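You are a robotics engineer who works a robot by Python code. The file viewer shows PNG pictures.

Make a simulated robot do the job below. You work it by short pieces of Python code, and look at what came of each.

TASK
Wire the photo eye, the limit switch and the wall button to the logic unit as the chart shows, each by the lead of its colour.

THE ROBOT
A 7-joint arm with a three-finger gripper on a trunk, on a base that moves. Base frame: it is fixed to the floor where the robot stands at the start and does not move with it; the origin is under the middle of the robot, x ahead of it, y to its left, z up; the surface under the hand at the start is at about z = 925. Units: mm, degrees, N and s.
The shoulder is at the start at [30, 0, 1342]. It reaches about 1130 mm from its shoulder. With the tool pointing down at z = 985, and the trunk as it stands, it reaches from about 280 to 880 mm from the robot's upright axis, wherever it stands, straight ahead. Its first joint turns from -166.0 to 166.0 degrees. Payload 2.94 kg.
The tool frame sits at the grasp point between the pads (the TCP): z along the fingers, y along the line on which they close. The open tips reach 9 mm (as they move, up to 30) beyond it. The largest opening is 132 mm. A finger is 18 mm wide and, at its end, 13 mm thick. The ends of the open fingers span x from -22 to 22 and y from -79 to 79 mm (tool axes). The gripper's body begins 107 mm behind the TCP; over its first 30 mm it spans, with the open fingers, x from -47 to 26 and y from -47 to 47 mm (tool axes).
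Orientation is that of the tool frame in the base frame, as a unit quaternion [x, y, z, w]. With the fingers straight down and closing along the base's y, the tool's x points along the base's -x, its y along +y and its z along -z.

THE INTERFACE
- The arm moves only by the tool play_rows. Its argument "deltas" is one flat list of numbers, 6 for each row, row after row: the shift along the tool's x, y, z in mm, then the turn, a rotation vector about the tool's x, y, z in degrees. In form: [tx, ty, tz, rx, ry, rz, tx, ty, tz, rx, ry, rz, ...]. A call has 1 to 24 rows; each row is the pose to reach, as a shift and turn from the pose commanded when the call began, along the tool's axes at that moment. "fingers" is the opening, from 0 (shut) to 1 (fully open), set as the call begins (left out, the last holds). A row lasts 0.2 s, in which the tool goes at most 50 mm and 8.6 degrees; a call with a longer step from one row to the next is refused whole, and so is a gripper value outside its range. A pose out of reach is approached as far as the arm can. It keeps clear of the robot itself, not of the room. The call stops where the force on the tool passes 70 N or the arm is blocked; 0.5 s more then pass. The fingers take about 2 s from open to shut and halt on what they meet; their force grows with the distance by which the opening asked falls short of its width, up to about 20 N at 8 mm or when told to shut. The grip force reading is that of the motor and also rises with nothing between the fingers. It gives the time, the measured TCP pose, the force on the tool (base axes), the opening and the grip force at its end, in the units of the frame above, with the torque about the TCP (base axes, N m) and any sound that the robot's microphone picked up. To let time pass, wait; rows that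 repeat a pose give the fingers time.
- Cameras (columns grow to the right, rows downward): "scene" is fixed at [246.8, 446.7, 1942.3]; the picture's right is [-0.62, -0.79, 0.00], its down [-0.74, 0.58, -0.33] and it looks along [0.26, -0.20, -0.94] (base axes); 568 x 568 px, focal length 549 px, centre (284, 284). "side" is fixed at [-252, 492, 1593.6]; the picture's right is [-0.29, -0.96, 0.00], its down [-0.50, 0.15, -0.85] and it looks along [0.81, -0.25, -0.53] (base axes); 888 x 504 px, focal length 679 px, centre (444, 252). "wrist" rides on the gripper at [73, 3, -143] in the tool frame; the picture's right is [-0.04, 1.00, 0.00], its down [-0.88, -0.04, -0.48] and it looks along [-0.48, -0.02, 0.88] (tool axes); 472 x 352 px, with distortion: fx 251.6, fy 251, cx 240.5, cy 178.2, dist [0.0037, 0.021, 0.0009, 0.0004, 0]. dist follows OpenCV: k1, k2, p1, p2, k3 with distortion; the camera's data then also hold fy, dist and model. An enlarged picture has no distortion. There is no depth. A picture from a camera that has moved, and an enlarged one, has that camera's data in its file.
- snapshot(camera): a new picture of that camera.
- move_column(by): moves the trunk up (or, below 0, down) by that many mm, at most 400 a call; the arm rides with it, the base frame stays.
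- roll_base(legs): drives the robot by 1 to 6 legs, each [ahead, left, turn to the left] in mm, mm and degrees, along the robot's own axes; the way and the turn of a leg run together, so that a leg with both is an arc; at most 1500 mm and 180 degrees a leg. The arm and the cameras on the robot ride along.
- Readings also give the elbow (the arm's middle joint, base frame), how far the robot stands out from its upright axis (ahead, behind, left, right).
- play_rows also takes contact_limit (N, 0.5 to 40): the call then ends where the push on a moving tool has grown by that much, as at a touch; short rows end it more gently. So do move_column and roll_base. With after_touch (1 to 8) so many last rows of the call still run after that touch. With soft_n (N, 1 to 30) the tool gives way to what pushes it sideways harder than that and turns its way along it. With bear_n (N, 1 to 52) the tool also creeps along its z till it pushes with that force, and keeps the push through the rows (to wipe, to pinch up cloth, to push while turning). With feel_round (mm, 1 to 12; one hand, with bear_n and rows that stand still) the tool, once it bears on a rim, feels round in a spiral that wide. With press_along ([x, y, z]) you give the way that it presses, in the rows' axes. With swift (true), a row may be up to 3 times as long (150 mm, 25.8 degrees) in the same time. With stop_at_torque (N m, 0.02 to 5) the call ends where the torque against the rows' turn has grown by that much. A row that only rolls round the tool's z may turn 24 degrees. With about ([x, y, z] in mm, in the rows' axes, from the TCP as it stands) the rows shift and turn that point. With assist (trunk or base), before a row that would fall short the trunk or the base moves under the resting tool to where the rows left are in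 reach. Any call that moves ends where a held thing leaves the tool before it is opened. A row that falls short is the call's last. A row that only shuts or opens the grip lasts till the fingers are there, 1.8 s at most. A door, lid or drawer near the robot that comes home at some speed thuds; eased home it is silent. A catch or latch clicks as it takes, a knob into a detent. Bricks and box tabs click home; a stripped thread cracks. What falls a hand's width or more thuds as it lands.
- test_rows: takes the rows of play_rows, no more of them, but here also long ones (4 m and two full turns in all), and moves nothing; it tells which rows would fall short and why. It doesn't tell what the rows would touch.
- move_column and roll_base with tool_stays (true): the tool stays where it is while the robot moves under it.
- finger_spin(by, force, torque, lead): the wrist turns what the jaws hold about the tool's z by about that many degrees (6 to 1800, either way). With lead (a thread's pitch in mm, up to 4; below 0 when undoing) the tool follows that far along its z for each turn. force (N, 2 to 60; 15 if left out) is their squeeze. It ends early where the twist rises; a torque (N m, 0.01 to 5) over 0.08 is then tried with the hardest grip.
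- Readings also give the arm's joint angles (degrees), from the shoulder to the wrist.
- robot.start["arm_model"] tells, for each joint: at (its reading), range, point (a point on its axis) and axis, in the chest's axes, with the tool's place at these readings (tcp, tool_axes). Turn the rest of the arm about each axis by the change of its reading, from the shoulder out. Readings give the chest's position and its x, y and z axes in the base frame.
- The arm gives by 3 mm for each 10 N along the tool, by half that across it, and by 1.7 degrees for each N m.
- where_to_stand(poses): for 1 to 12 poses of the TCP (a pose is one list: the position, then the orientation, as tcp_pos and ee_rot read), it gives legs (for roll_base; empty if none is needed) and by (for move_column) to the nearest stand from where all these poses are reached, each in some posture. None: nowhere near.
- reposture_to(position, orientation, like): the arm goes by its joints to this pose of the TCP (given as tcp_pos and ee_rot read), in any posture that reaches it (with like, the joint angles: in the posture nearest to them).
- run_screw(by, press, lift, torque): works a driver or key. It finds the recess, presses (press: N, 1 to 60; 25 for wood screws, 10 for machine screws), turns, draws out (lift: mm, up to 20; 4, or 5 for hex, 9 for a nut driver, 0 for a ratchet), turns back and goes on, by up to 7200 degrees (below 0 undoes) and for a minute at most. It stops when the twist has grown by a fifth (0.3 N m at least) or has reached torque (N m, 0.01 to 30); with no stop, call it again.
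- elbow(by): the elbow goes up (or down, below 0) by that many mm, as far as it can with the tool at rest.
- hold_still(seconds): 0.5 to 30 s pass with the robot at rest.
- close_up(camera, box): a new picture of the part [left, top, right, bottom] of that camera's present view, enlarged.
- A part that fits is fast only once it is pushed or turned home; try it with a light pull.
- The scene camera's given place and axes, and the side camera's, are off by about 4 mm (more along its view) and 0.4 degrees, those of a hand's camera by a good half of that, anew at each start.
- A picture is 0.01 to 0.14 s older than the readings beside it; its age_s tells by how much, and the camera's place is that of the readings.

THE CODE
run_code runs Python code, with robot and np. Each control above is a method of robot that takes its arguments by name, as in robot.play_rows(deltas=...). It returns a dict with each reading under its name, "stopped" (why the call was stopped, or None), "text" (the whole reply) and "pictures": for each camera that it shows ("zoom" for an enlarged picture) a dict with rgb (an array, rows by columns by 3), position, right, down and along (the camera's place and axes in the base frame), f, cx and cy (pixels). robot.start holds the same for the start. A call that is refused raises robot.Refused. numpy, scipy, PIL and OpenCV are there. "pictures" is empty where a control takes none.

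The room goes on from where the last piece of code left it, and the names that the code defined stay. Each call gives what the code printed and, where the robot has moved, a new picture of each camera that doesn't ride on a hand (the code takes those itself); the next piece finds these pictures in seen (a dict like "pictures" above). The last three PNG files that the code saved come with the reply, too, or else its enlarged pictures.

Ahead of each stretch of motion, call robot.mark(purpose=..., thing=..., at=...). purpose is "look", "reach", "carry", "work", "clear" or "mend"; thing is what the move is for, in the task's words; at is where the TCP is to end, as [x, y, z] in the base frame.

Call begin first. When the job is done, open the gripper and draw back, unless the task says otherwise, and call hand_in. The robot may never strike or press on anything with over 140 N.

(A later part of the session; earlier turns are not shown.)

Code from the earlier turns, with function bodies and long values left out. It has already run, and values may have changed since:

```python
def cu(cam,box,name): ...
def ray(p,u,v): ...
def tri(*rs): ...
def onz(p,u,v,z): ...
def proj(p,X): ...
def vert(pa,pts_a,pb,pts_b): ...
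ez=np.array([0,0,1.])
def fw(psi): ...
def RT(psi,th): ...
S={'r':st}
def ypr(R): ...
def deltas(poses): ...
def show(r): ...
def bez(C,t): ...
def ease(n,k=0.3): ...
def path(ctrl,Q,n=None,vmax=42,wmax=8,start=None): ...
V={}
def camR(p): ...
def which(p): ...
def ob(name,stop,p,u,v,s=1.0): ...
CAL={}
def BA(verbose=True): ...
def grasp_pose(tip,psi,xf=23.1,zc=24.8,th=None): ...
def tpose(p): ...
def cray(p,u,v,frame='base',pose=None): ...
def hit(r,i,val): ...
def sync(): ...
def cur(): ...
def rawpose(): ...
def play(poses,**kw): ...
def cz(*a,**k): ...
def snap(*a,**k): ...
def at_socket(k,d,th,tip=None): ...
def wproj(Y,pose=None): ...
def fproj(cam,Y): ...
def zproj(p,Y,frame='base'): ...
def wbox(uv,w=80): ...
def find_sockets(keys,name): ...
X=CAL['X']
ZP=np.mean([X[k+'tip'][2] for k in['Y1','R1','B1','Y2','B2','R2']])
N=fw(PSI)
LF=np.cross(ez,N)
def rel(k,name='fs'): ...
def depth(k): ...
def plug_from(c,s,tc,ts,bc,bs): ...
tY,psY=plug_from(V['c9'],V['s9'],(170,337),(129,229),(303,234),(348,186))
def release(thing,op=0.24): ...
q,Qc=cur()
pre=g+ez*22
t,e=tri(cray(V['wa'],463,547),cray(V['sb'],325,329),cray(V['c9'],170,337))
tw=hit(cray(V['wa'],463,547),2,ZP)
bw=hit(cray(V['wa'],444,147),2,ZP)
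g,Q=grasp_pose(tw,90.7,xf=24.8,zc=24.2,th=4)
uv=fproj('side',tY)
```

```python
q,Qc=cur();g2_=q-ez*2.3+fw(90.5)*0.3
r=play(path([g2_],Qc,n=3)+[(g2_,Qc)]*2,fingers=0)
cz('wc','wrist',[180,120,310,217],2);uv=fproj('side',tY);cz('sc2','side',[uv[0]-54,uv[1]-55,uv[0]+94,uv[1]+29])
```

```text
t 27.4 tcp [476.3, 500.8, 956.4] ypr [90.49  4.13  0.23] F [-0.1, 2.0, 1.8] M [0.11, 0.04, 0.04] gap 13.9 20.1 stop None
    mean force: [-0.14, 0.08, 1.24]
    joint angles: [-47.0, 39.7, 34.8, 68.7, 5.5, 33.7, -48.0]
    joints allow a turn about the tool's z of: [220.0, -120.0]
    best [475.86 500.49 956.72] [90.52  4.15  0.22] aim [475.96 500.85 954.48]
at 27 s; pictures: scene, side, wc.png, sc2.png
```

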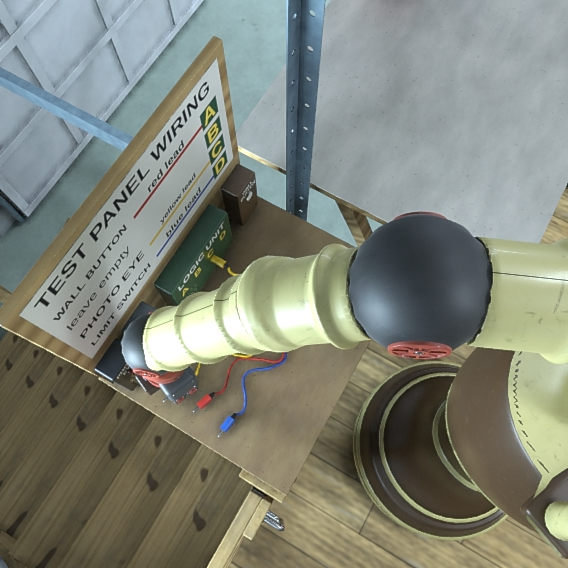

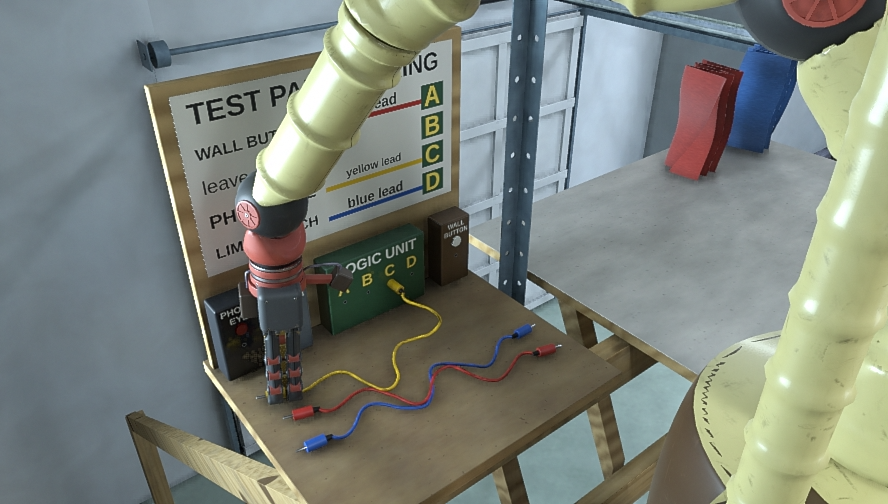

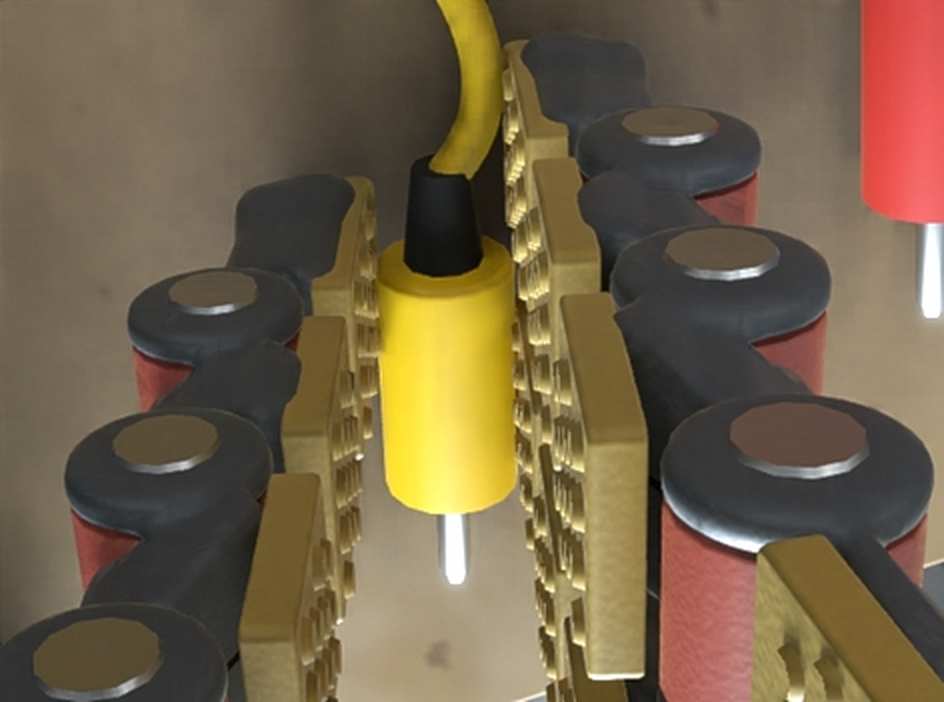

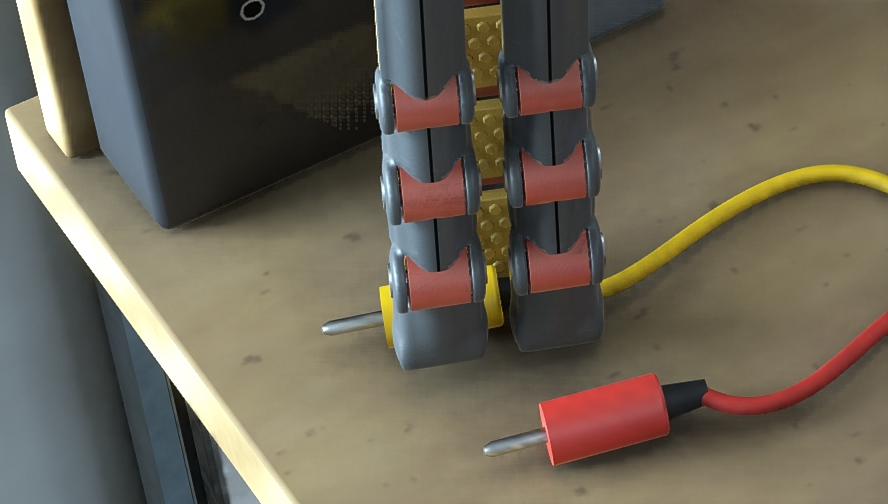

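```python
a,e=tri(cray(V['wc'],456,582,'tool'),cray(V['sc2'],321,329,'tool'));print(a,e)
q,Qc=cur();b=Qc.T@(hit(cray(V['wc'],456,582),2,ZP)-q);print(b);tipT=(a+b)/2;th=ypr(Qc)[1]
e_,Q=at_socket('PE',7,th)
robot.mark(purpose='carry',thing='yellow lead plug to the photo eye socket',at=[float(x) for x in at_socket('PE',-14,th)[0]])
r=play(path([q+ez*50,e_-N*30,e_-N*20,e_],Q,vmax=25,wmax=7.5))
d=rel('PE');cz('wd','wrist',[180,120,310,217],2);uv=fproj('side',X['PE']);cz('sd2','side',[uv[0]-54,uv[1]-42,uv[0]+94,uv[1]+42])
```

```text
[-40.03  -0.88  27.66] [0.76, 0.76]
[-39.74  -0.55  28.46]
t 30.3 tcp [491.3, 532.5, 1003.4] ypr [21.81  3.98  0.05] F [-0.6, 0.2, 0.5] M [0.01, -0.01, 0.03] gap 13.9 20.2 stop None
    joint angles: [-49.7, 39.6, 30.9, 66.4, -2.8, 39.2, 30.2]
    joints allow a turn about the tool's z of: [140.0, -200.0]
    best [ 491.44  532.3  1003.51] [21.77  3.94  0.12] aim [ 491.67  531.02 1004.58]
by pose: ahead,left,up [ 6.84 -1.58  1.23]
  seen-model A [-1.14 -0.39 -0.51]
  seen-model LS [-1.15 -0.67 -0.6 ]
  seen-model PE [-0.99 -0.49 -0.78]
by sight: ahead,left,up [ 5.78 -2.1   0.64]
at 30 s; pictures: scene, side, fs.png, wd.png, sd2.png
```

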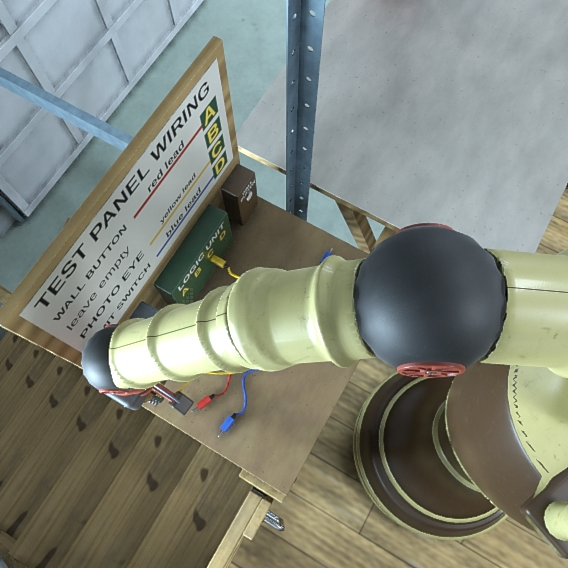

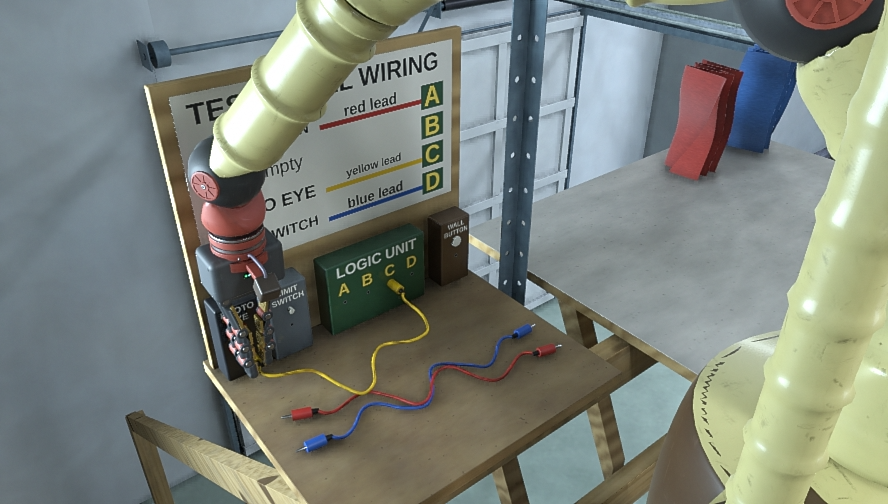

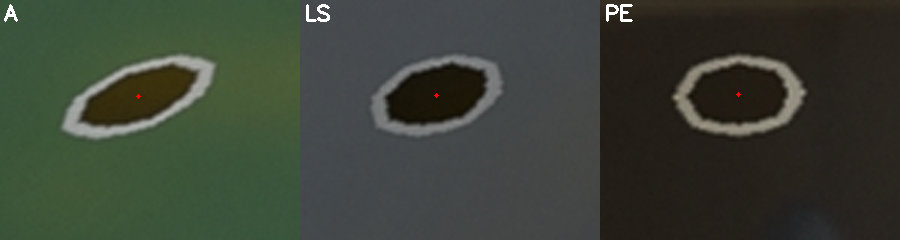

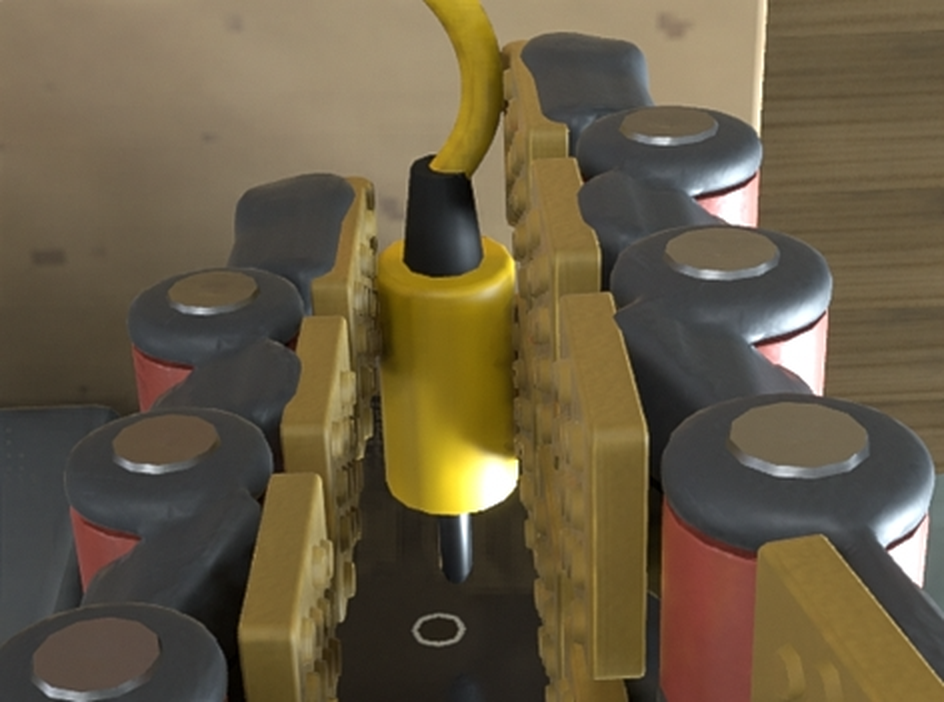

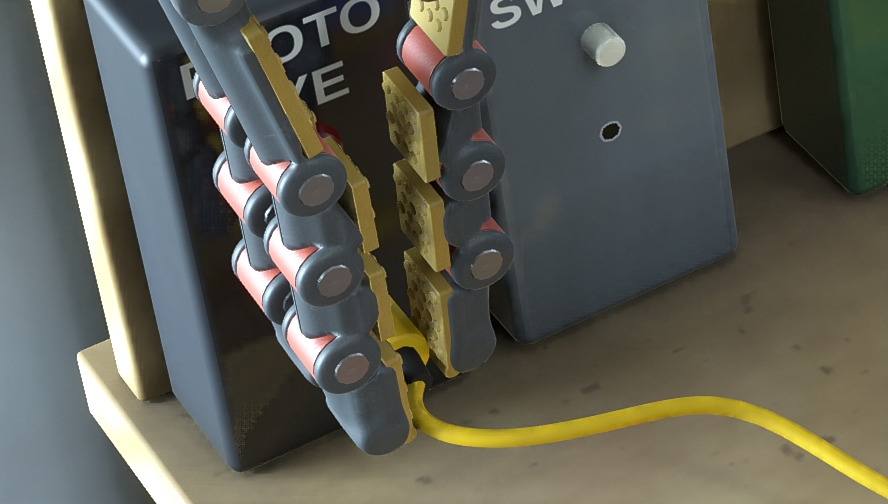

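```python
def nudge(d,stand=1.5,extra=np.zeros(3)):
    q,Qc=cur();lat=d-N*(d@N)+extra;a=d@N-stand
    return play([(q+lat*.7+N*a*.3,Qc),(q+lat+N*a*.7,Qc),(q+lat+N*a,Qc)],contact_limit=4)
r=nudge(d)
d=rel('PE');cz('we','wrist',[205,160,285,220],2)
```

```text
t 31.4 tcp [497.6, 532.5, 1003.8] ypr [21.81  3.98  0.05] F [-0.1, 0.8, -0.8] M [0.0, 0.0, 0.0] gap 13.9 19.8 stop None
    joint angles: [-49.4, 40.0, 30.6, 65.9, -2.8, 39.5, 29.7]
    joints allow a turn about the tool's z of: [140.0, -200.0]
    best [ 496.79  532.75 1004.33] [21.8   3.97  0.04] aim [ 496.19  531.9  1004.15]
by pose: ahead,left,up [ 1.68 -0.03  0.39]
  seen-model A [-0.52 -0.46  0.07]
  seen-model LS [-0.49 -0.62 -0.09]
by sight: ahead,left,up [ 1.22 -0.58  0.34]
at 31 s; pictures: scene, side, fs.png, we.png
```

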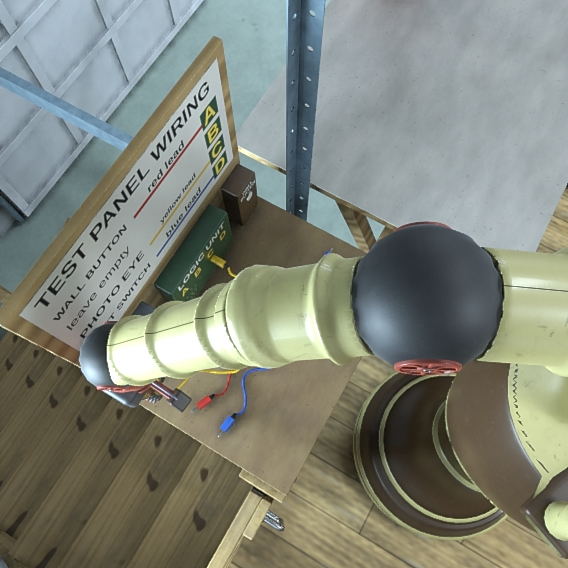

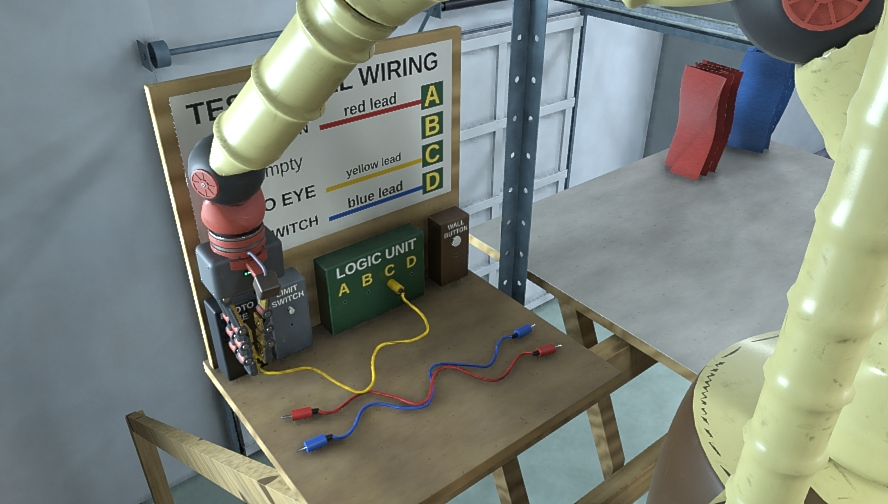

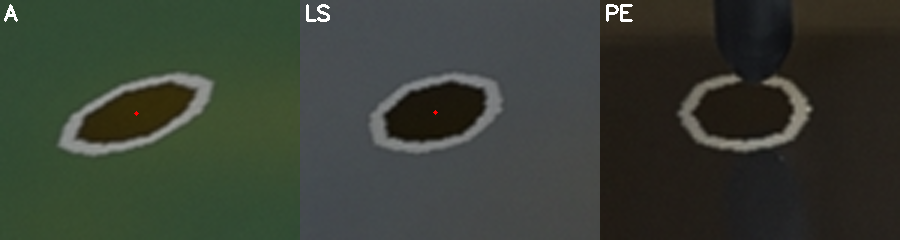

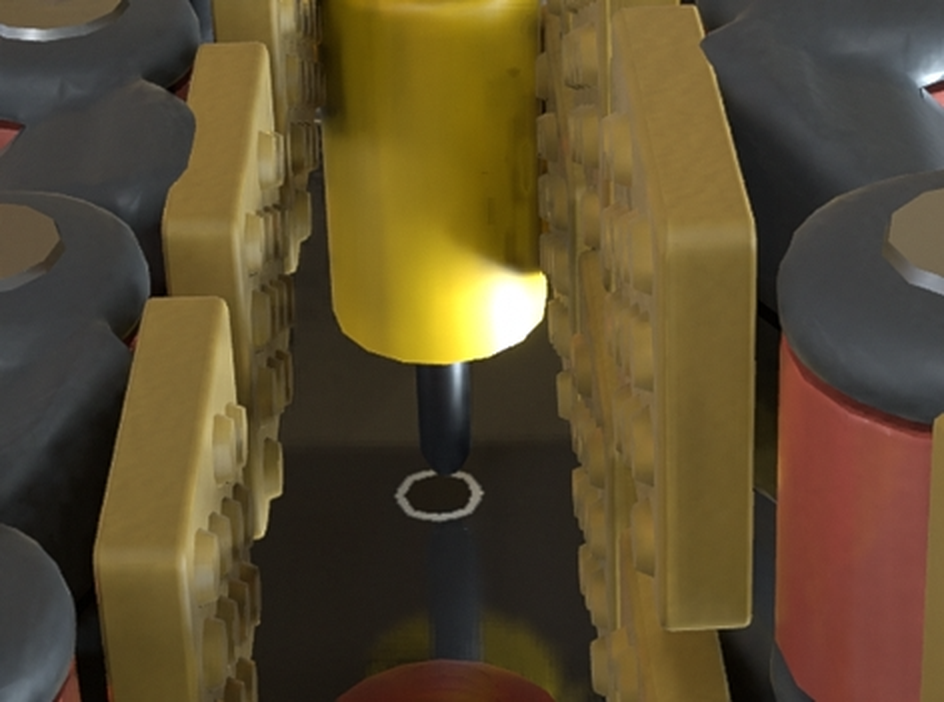

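```python
def push_in(k,d,thing):
    q,Qc=cur();lat=d-N*(d@N);a=d@N
    robot.mark(purpose='work',thing=thing,at=[float(x) for x in q+d+N*13.3])
    S['ref']=q+Qc@tipT+d
    r=play([(q+lat+N*(a+s_),Qc) for s_ in [-0.5,0.5,1.8,3.3,5,7,9,11,13,14.5]],contact_limit=6);return dep()
def dep():
    q,Qc=cur();d=q+Qc@tipT-S['ref'];print('depth,left,up',np.array([d@N,d@LF,d[2]]));return d@N
def seat(total):
    q,Qc=cur();n=max(3,int(np.ceil(total/1.5)))
    r=play([(q+N*total*(i+1)/n,Qc) for i in range(n)],contact_limit=16);return dep()
dd=push_in('PE',d,'yellow lead plug into the photo eye socket')
if dd>5 and 'snap' not in S['r']['text']: dd=seat(17.5-dd if S['r']['stopped'] else 3.5)
cz('wf','wrist',[180,140,310,237],2);uv=fproj('side',X['PE']);cz('sf','side',[uv[0]-54,uv[1]-42,uv[0]+94,uv[1]+42])
```

```text
t 33.5 tcp [505.8, 534.7, 1003.9] ypr [21.93  4.02  0.27] F [2.2, 3.5, -1.4] M [0.05, -0.03, 0.08] gap 13.9 19.7 stop stopped in row 8: the force on the tool changed by as much as was asked; the commanded pose now lies on the row's line, as far along as the tool got
    joint angles: [-49.0, 40.8, 30.1, 65.0, -2.6, 39.9, 29.0]
    joints allow a turn about the tool's z of: [140.0, -200.0]
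    stopped in row 8: the force on the tool changed by as much as was asked; the commanded pose now lies on the row's line, as far along as the tool got
    best [ 505.24  534.6  1003.89] [21.89  4.05  0.22] aim [ 511.64  537.95 1004.68]
depth,left,up [ 7.35 -0.63 -0.72]
t 35.2 tcp [508.6, 535.4, 1004.3] ypr [21.81  3.96 -0.06] F [-12.4, -0.5, 2.9] M [0.02, 0.2, 0.14] gap 13.9 20.0 stop None
    joint angles: [-48.7, 42.1, 29.4, 63.7, -2.5, 41.1, 28.8]
    joints allow a turn about the tool's z of: [140.0, -200.0]
    best [ 507.93  535.55 1004.51] [21.8   3.93 -0.03] aim [ 514.68  538.31 1003.89]
depth,left,up [10.16 -0.91 -0.19]
at 35 s; pictures: scene, side, wf.png, sf.png
```

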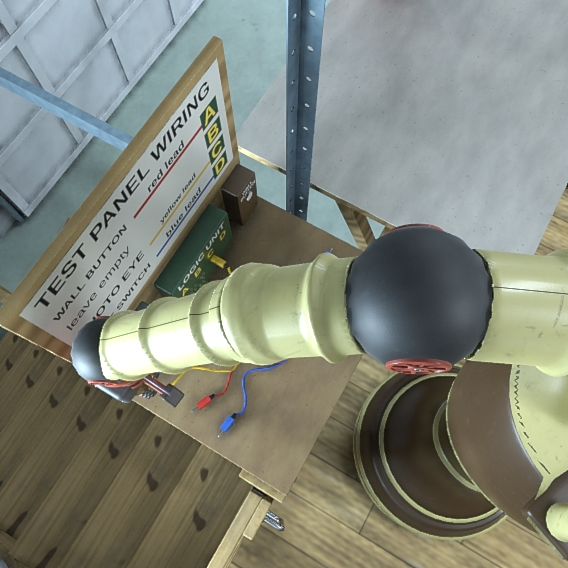

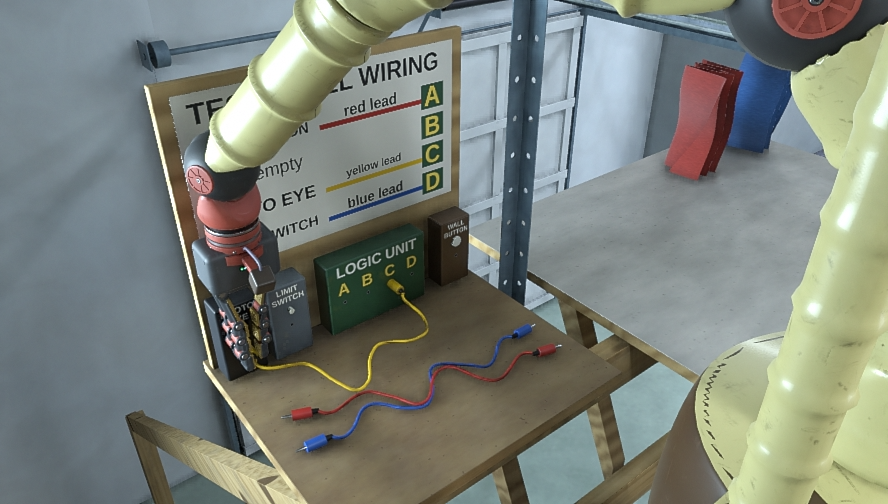

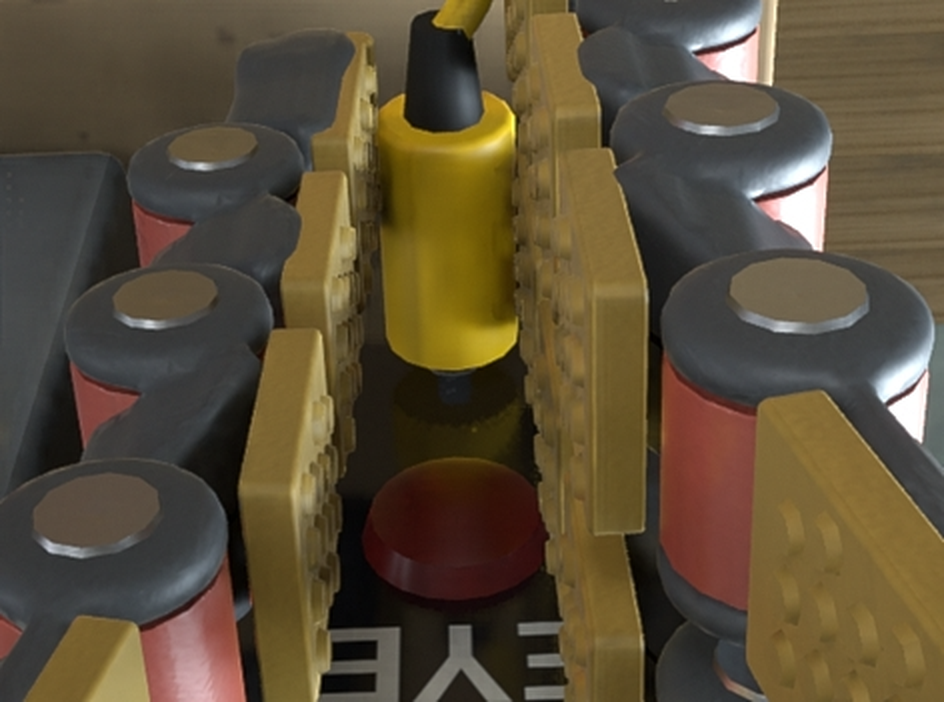

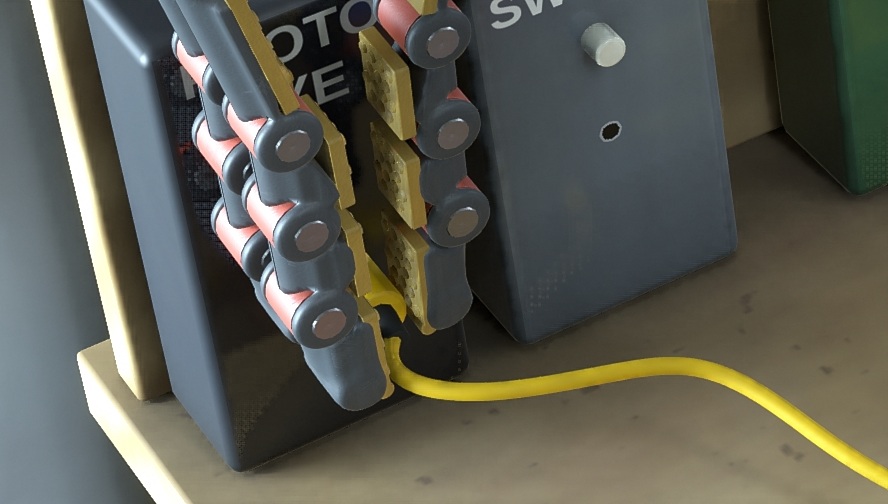

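```python
q,Qc=cur()
r=play([(q+N*s_+LF*0.2*s_,Qc) for s_ in [1,2,3,3.5]],contact_limit=10);dep()
cz('wg','wrist',[180,140,310,237],2)
```

```text
t 36.3 tcp [511.5, 537.7, 1003.3] ypr [21.68  3.86  0.08] F [-12.3, -2.0, 2.8] M [0.03, 0.15, 0.11] gap 13.9 20.0 stop None
    joint angles: [-48.6, 42.7, 29.1, 63.0, -2.5, 41.5, 28.7]
    joints allow a turn about the tool's z of: [140.0, -200.0]
    heard: snap
    best [ 511.39  538.11 1003.96] [21.73  3.86  0.05] aim [ 510.94  537.48 1004.51]
depth,left,up [14.27  0.19 -0.8 ]
at 36 s; pictures: scene, side, wg.png
```

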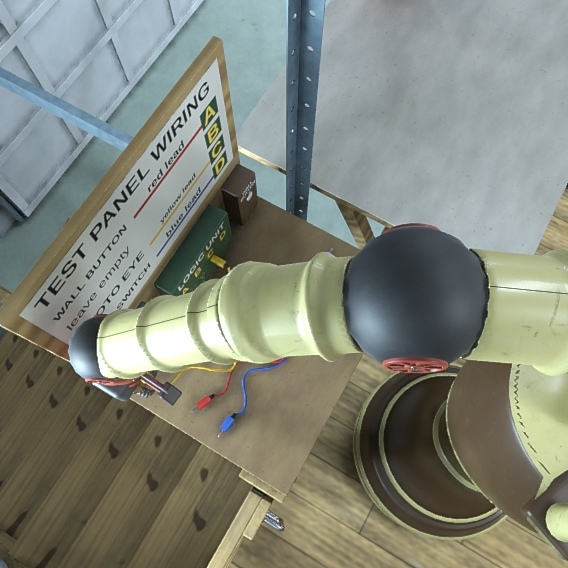

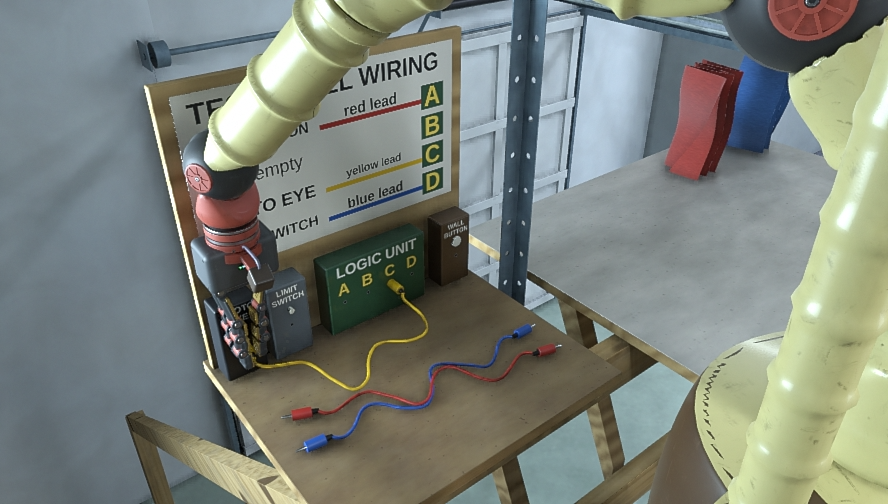

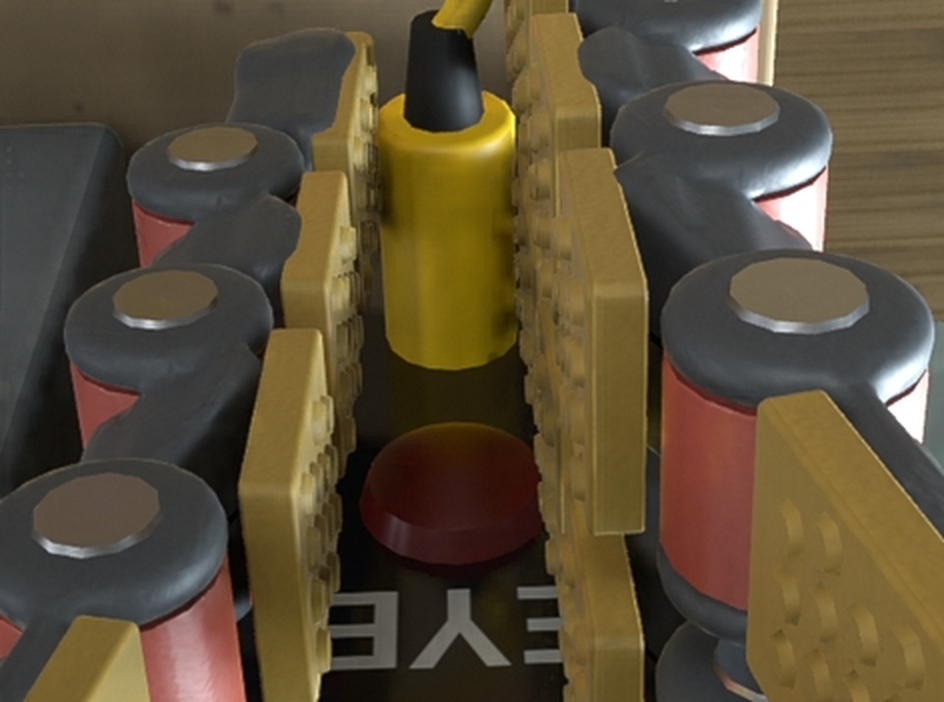

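```python
def pull(target=3.0,k=1.75):
    q,Qc=cur();Fn=-np.array(S['r']['ft_force'])@N;t=(Fn+target)/k
    r=play([(q-N*t*s_,Qc) for s_ in [.3,.6,.85,1,1]]);return dep()
pull()
cz('wh','wrist',[180,140,310,237],2)
cz('c10','scene',[160,360,255,455]);cz('s10','side',[260,380,408,464])
```

```text
t 37.4 tcp [511.1, 537.6, 1002.9] ypr [21.7   4.68  0.04] F [4.8, 4.8, -1.5] M [0.09, -0.04, 0.13] gap 13.9 20.5 stop None
    joint angles: [-48.9, 41.3, 29.9, 64.4, -3.3, 39.8, 29.7]
    joints allow a turn about the tool's z of: [140.0, -200.0]
    best [ 510.95  537.79 1003.47] [21.68  4.71  0.04] aim [ 503.31  534.94 1003.96]
depth,left,up [14.12  0.01 -0.66]
at 37 s; pictures: scene, side, wh.png, c10.png, s10.png
```

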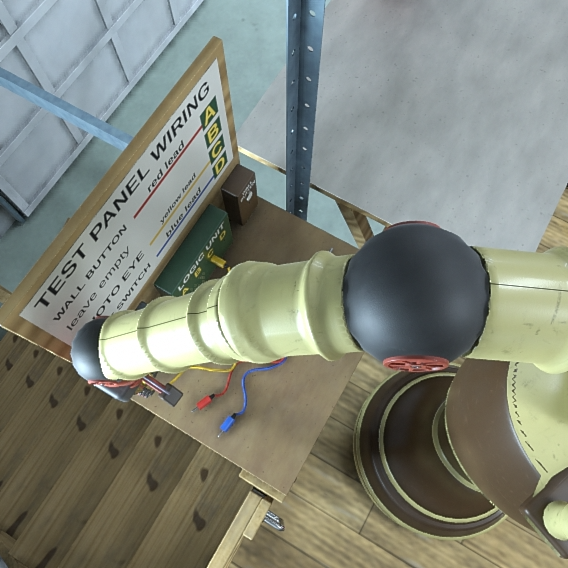

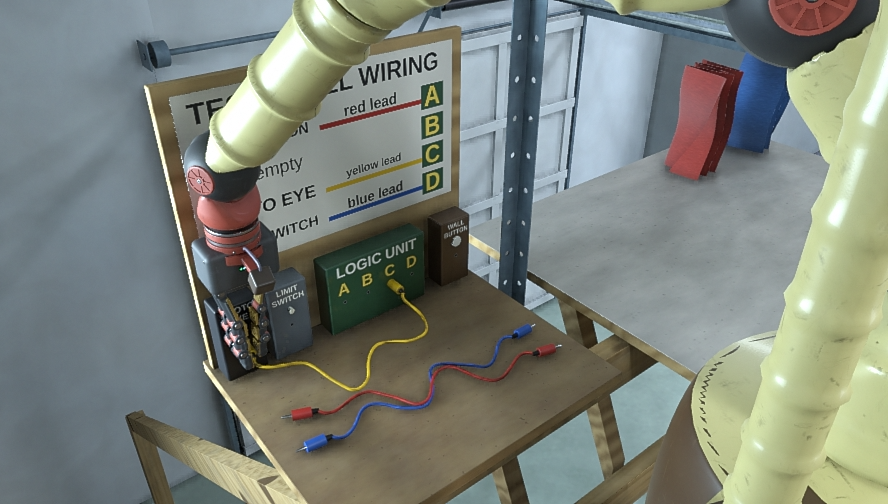

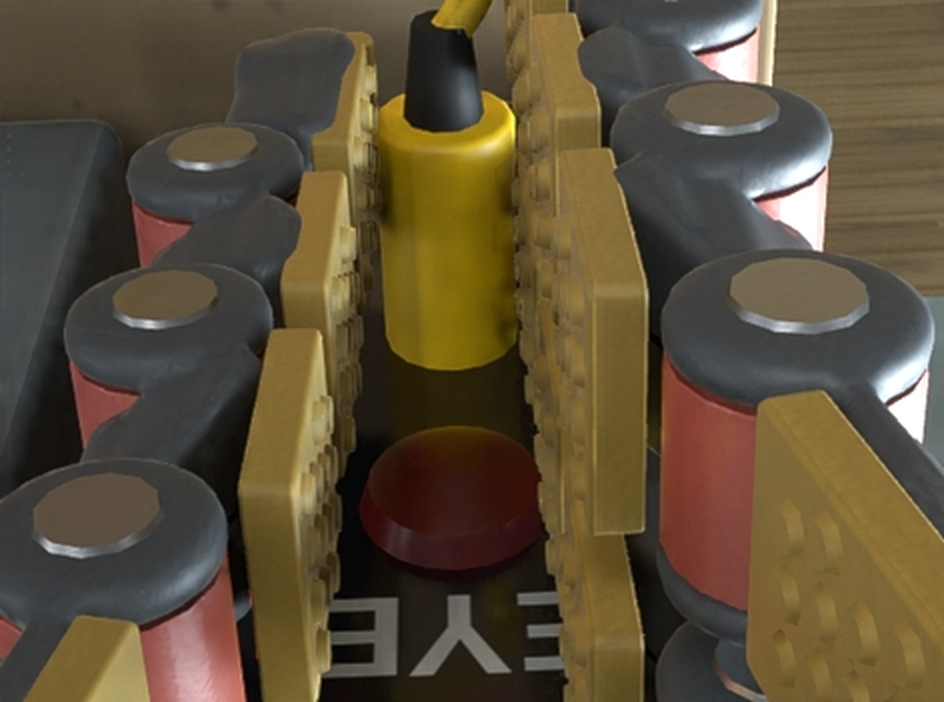

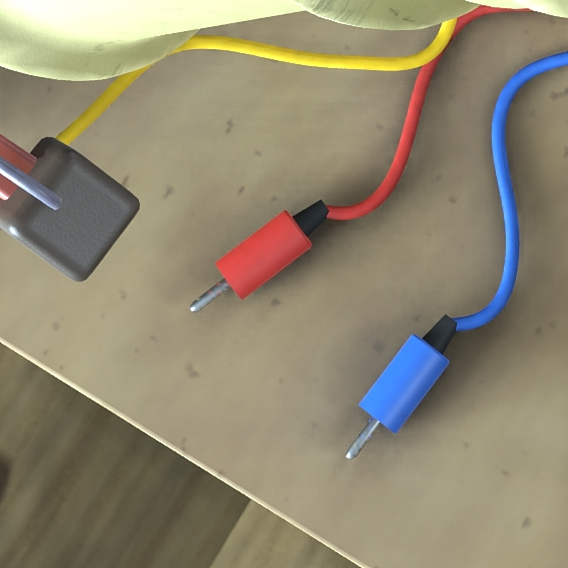

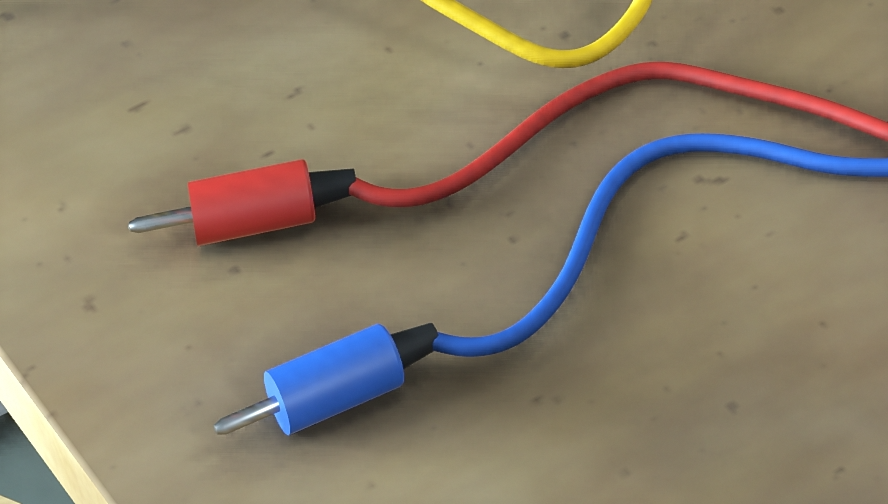

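```python
tR,psR=plug_from(V['c10'],V['s10'],(191,310),(129,227),(324,207),(354,183))
print('yellow loop',tri(cray(V['c10'],428,56),cray(V['s10'],590,56)),'red bend',hit(cray(V['s10'],600,85),2,927))
def ad(Y): d=np.array(Y)-CAL['X']['PE'];return np.array([-d@LF,-d@N,Y[2]-924.3])
print(ad(tri(cray(V['c10'],428,56),cray(V['s10'],590,56))[0]),[ad(hit(cray(V['s10'],*uv),2,927)) for uv in[(540,120),(600,85),(660,70)]],ad(tR))
r=release('yellow lead plug in the photo eye')
g,Q=grasp_pose(tR+[-1,-.5,0],psR,xf=24.3,zc=24.0,th=2.5)
robot.mark(purpose='reach',thing='left plug of the red lead',at=[float(x) for x in g])
q,Qc=cur();pre=g+ez*22
r=play(path([q+ez*20-N*30,pre+ez*65,pre],Q,vmax=35))
snap('wi0');cz('wi','wrist',[180,110,310,207],2);uv=fproj('side',tR);cz('si','side',[uv[0]-84,uv[1]-95,uv[0]+138,uv[1]+31])
```

```text
tip [429.98 512.82 931.41] [0.07, 0.07] back [430.12 463.45 930.35] [0.21, 0.21] psi 90.16644140188309 len 49.38432855501338
yellow loop (array([445.28, 409.06, 939.74]), [2.81, 2.81]) red bend [448.44 404.13 927.  ]
[ 95.86 136.56  15.44] [array([ 84.68, 136.58,   2.7 ]), array([101.59, 135.42,   2.7 ]), array([115.22, 139.86,   2.7 ])] [ -6.32 112.89   7.11]
t 40.6 tcp [499.2, 532.5, 1033.4] ypr [21.56  4.18 -0.1 ] F [0.2, 0.0, 0.0] M [-0.04, 0.0, 0.01] gap 32.1 0.0 stop None
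    joint angles: [-49.4, 38.0, 29.8, 66.5, -3.2, 41.6, 30.1]
    joints allow a turn about the tool's z of: [140.0, -200.0]
    best [ 498.94  533.3  1033.79] [21.56  4.24 -0.15] aim [ 504.44  535.23 1033.47]
t 43.2 tcp [432.1, 472.8, 976.7] ypr [90.32  2.51 -0.09] F [0.3, -0.4, -0.4] M [0.03, 0.0, 0.02] gap 32.1 0.1 stop None
    joint angles: [-48.9, 32.0, 37.4, 77.3, 3.3, 31.0, -44.0]
    joints allow a turn about the tool's z of: [210.0, -120.0]
    best [431.5  472.27 977.14] [90.25  2.48 -0.06] aim [429.09 472.97 977.19]
at 43 s; pictures: scene, side, wi0.png, wi.png, si.png
```

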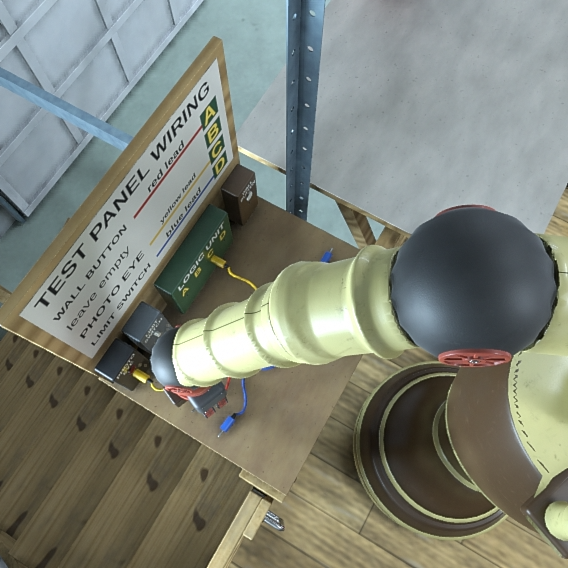

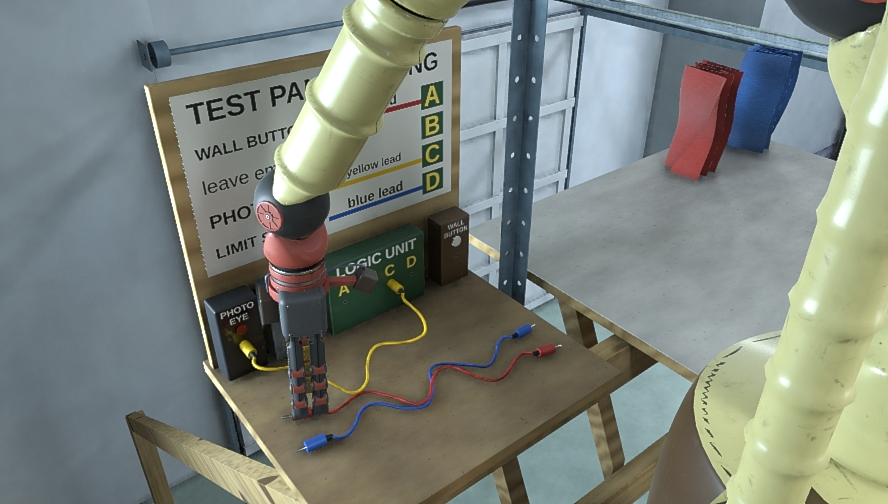

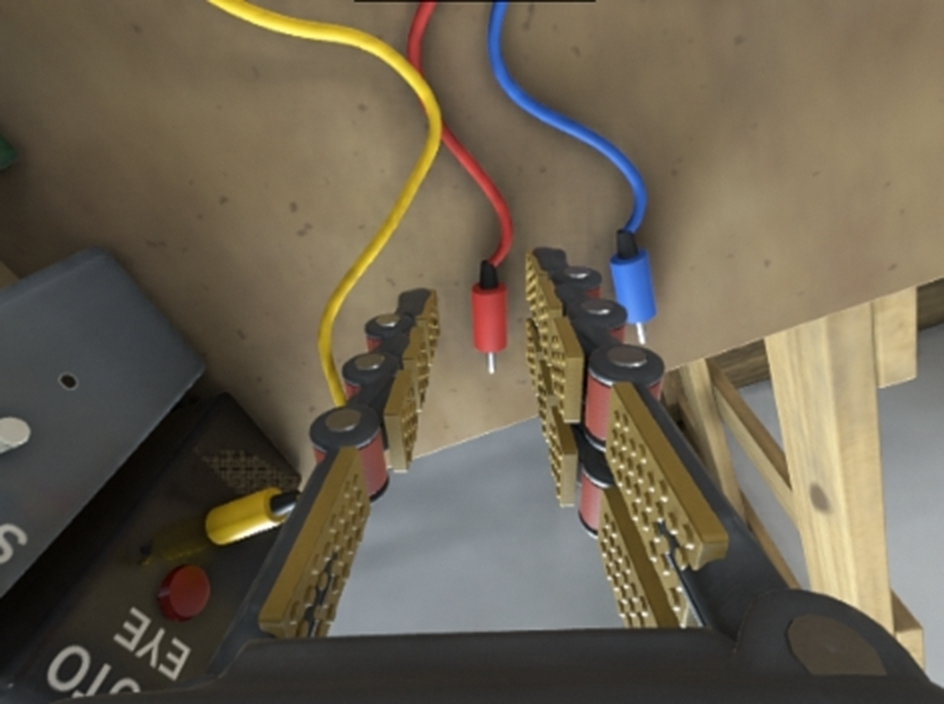

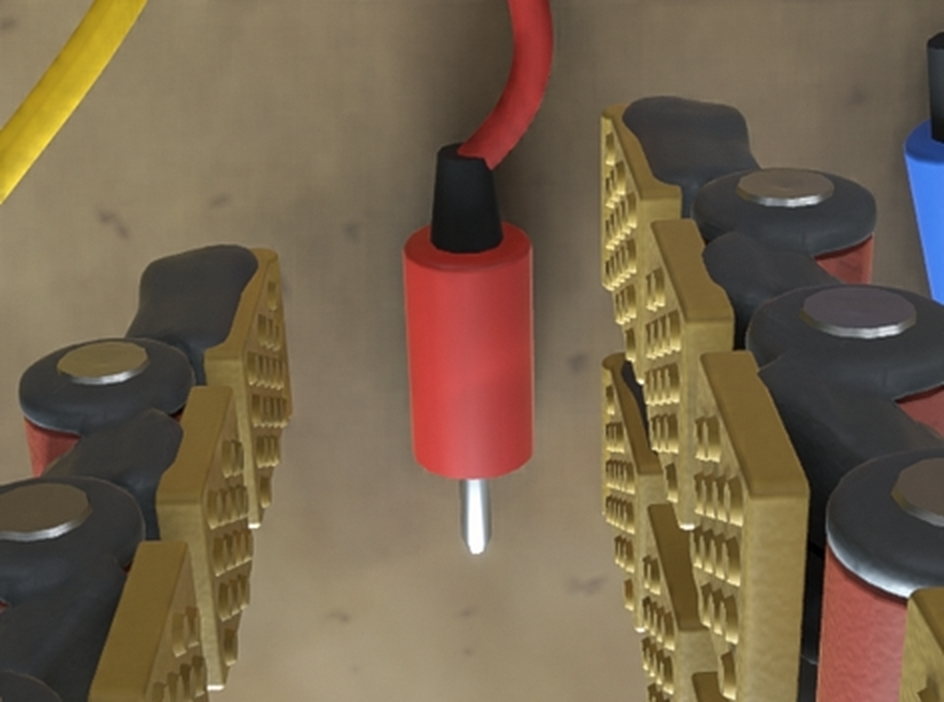

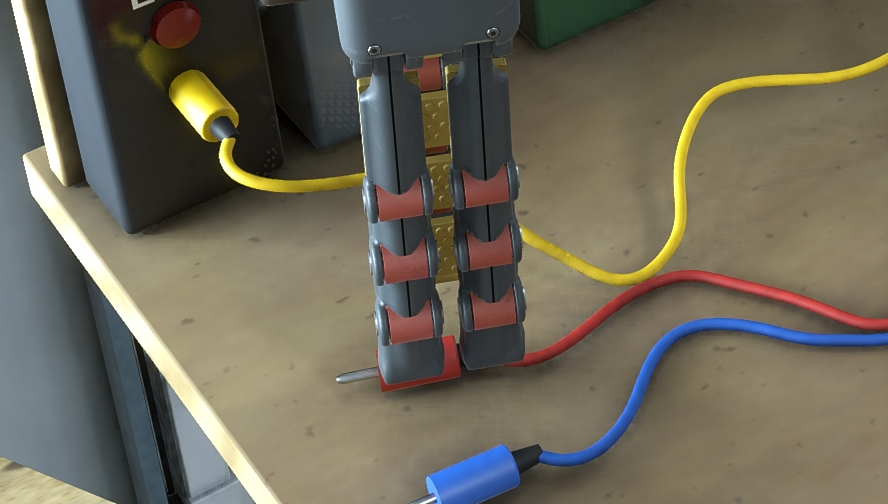

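```python
def down_and_grip(w,tuv,buv,th,xf,psi0,zc=23.0):
    tw=hit(cray(w,*tuv),2,ZP);bw=hit(cray(w,*buv),2,ZP);ps=np.degrees(np.arctan2(*(tw-bw)[1::-1]));print(tw,ps,psi0,np.linalg.norm(tw-bw))
    ps=(ps+psi0)/2
    g,Q=grasp_pose(tw,ps,xf=xf,zc=zc,th=th)
    r=play(path([g],Q,n=4))
    q,Qc=cur();e=g-q;print('left over',Qc.T@e)
    if np.linalg.norm(r['ft_force'])>6 or np.linalg.norm(e[:2])>2.5: return False
    g2_=q+np.array([e[0],e[1],-1.2])
    r=play(path([g2_],Qc,n=3)+[(g2_,Qc)]*2,fingers=0)
    cz('wg_','wrist',[180,120,310,217],2);uv=fproj('side',tw);cz('sg_','side',[uv[0]-74,uv[1]-55,uv[0]+74,uv[1]+29]);return True
down_and_grip(V['wi'],(477,552),(463,152),2.5,24.0,psR)
```

```text
[429.15 512.12 931.21] 89.77133742757823 90.16644140188309 50.511223764133305
t 44.2 tcp [431.0, 474.1, 955.4] ypr [90.16  2.51 -0.08] F [0.9, -0.3, 3.8] M [-0.07, 0.04, 0.04] gap 32.1 0.1 stop None
    joint angles: [-49.1, 34.2, 37.8, 76.1, 3.3, 29.7, -43.9]
    joints allow a turn about the tool's z of: [210.0, -120.0]
    best [429.52 473.42 954.7 ] [90.16  2.49 -0.07] aim [429.13 473.12 954.19]
left over [0.33 0.39 0.49]
t 46.0 tcp [430.7, 473.5, 954.2] ypr [89.52  2.43  0.17] F [0.1, -0.1, 1.7] M [-0.03, 0.05, -0.01] gap 14.1 19.9 stop None
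    mean force: [0.03, 1.07, 2.21]
    joint angles: [-49.1, 34.3, 37.9, 76.1, 3.4, 29.6, -43.4]
    joints allow a turn about the tool's z of: [210.0, -120.0]
    best [430.22 473.19 954.6 ] [89.58  2.43  0.14] aim [429.13 473.12 953.5 ]
at 46 s; pictures: scene, side, wg_.png, sg_.png
```

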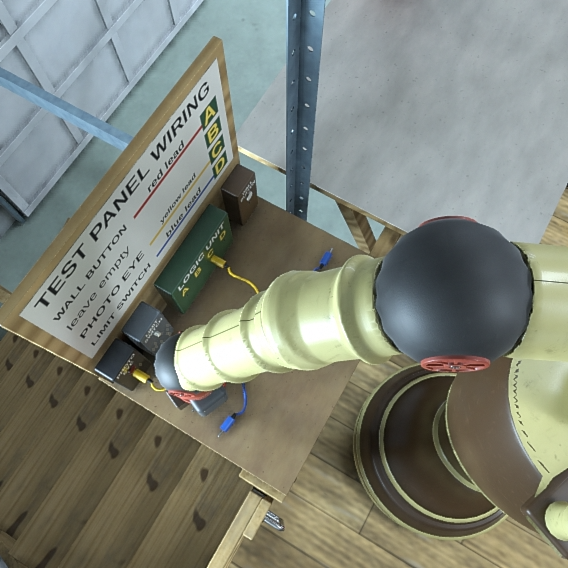

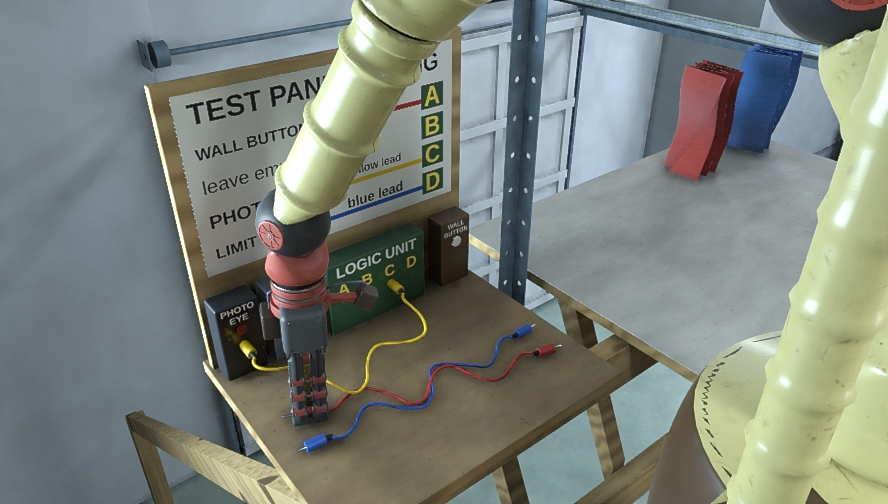

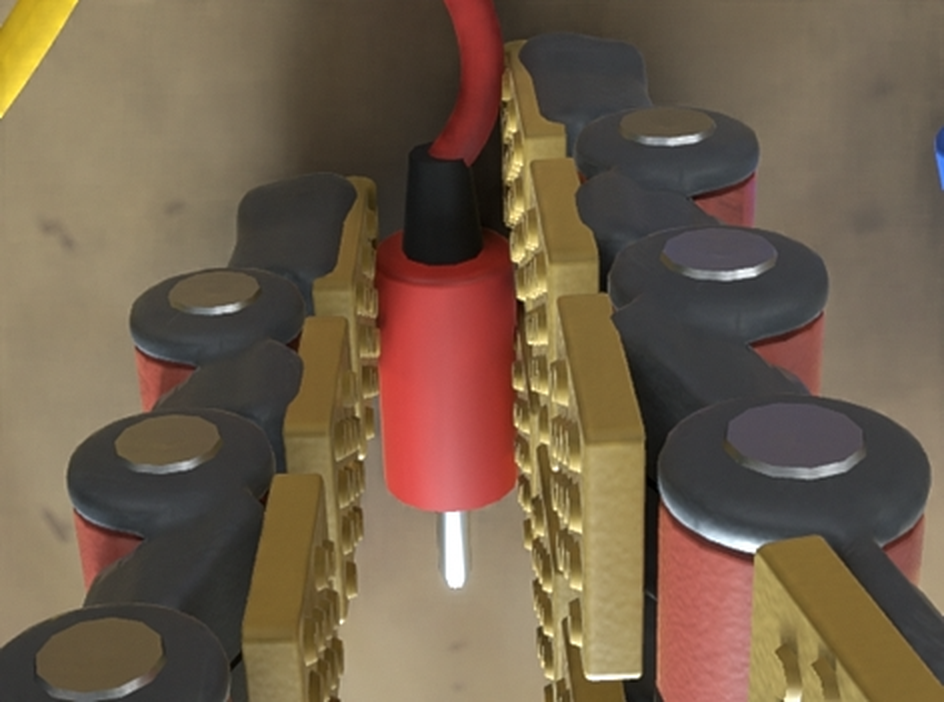

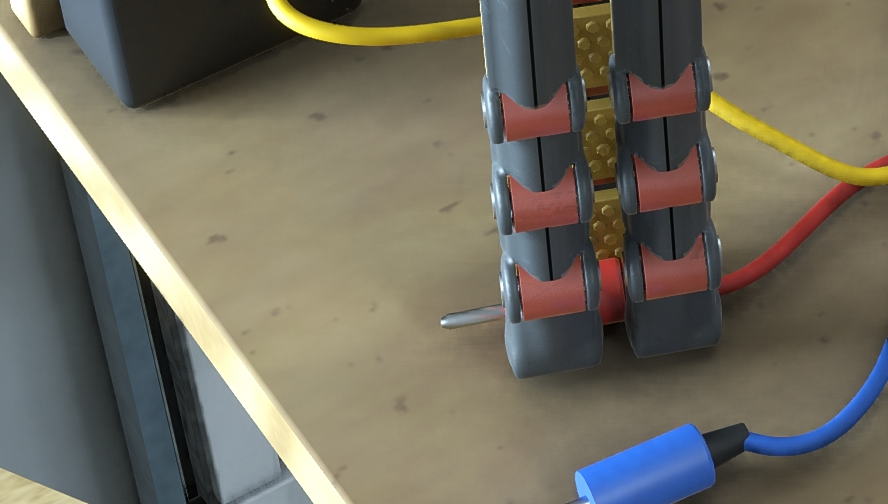

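```python
def held(wuv,suv=None):
    global tipT,th
    q,Qc=cur();b=Qc.T@(hit(cray(V['wg_'],*wuv),2,ZP)-q);a=b
    if suv: a,e=tri(cray(V['wg_'],*wuv,'tool'),cray(V['sg_'],*suv,'tool'));print(a,e)
    tipT=hit(cray(V['wg_'],*wuv,'tool'),2,(a[2]+b[2])/2);th=ypr(Qc)[1];print(b,tipT,th)
held((456,586),(441,323))
def W(a,d,z): p=CAL['X']['PE']-LF*a-N*d;return np.array([p[0],p[1],z])
q,Qc=cur();print(ad(q))
robot.mark(purpose='carry',thing='red lead plug to socket A of the logic unit',at=[float(x) for x in at_socket('A',-14,th)[0]])
r=play(path([q+ez*30,W(35,170,995),W(65,165,1020)],RT(52,th),vmax=25,wmax=7.5))
snap('wj0');cz('sj','side',[230,290,590,494])
```

```text
[-38.14  -0.61  24.9 ] [0.22, 0.22]
[-37.99  -0.51  25.02] [-37.95  -0.51  24.96] 2.4306052045099893
[ 30.66 127.15  30.3 ]
t 47.8 tcp [406.4, 428.2, 1019.7] ypr [52.11  2.61  0.13] F [-0.6, -0.1, -0.8] M [0.03, 0.0, -0.01] gap 13.5 20.1 stop None
    joint angles: [-48.5, 21.9, 39.2, 87.2, 0.5, 28.8, -4.0]
    joints allow a turn about the tool's z of: [170.0, -160.0]
    best [ 406.57  428.38 1020.14] [52.14  2.56  0.1 ] aim [ 407.53  427.39 1020.  ]
at 48 s; pictures: scene, side, wj0.png, sj.png
```

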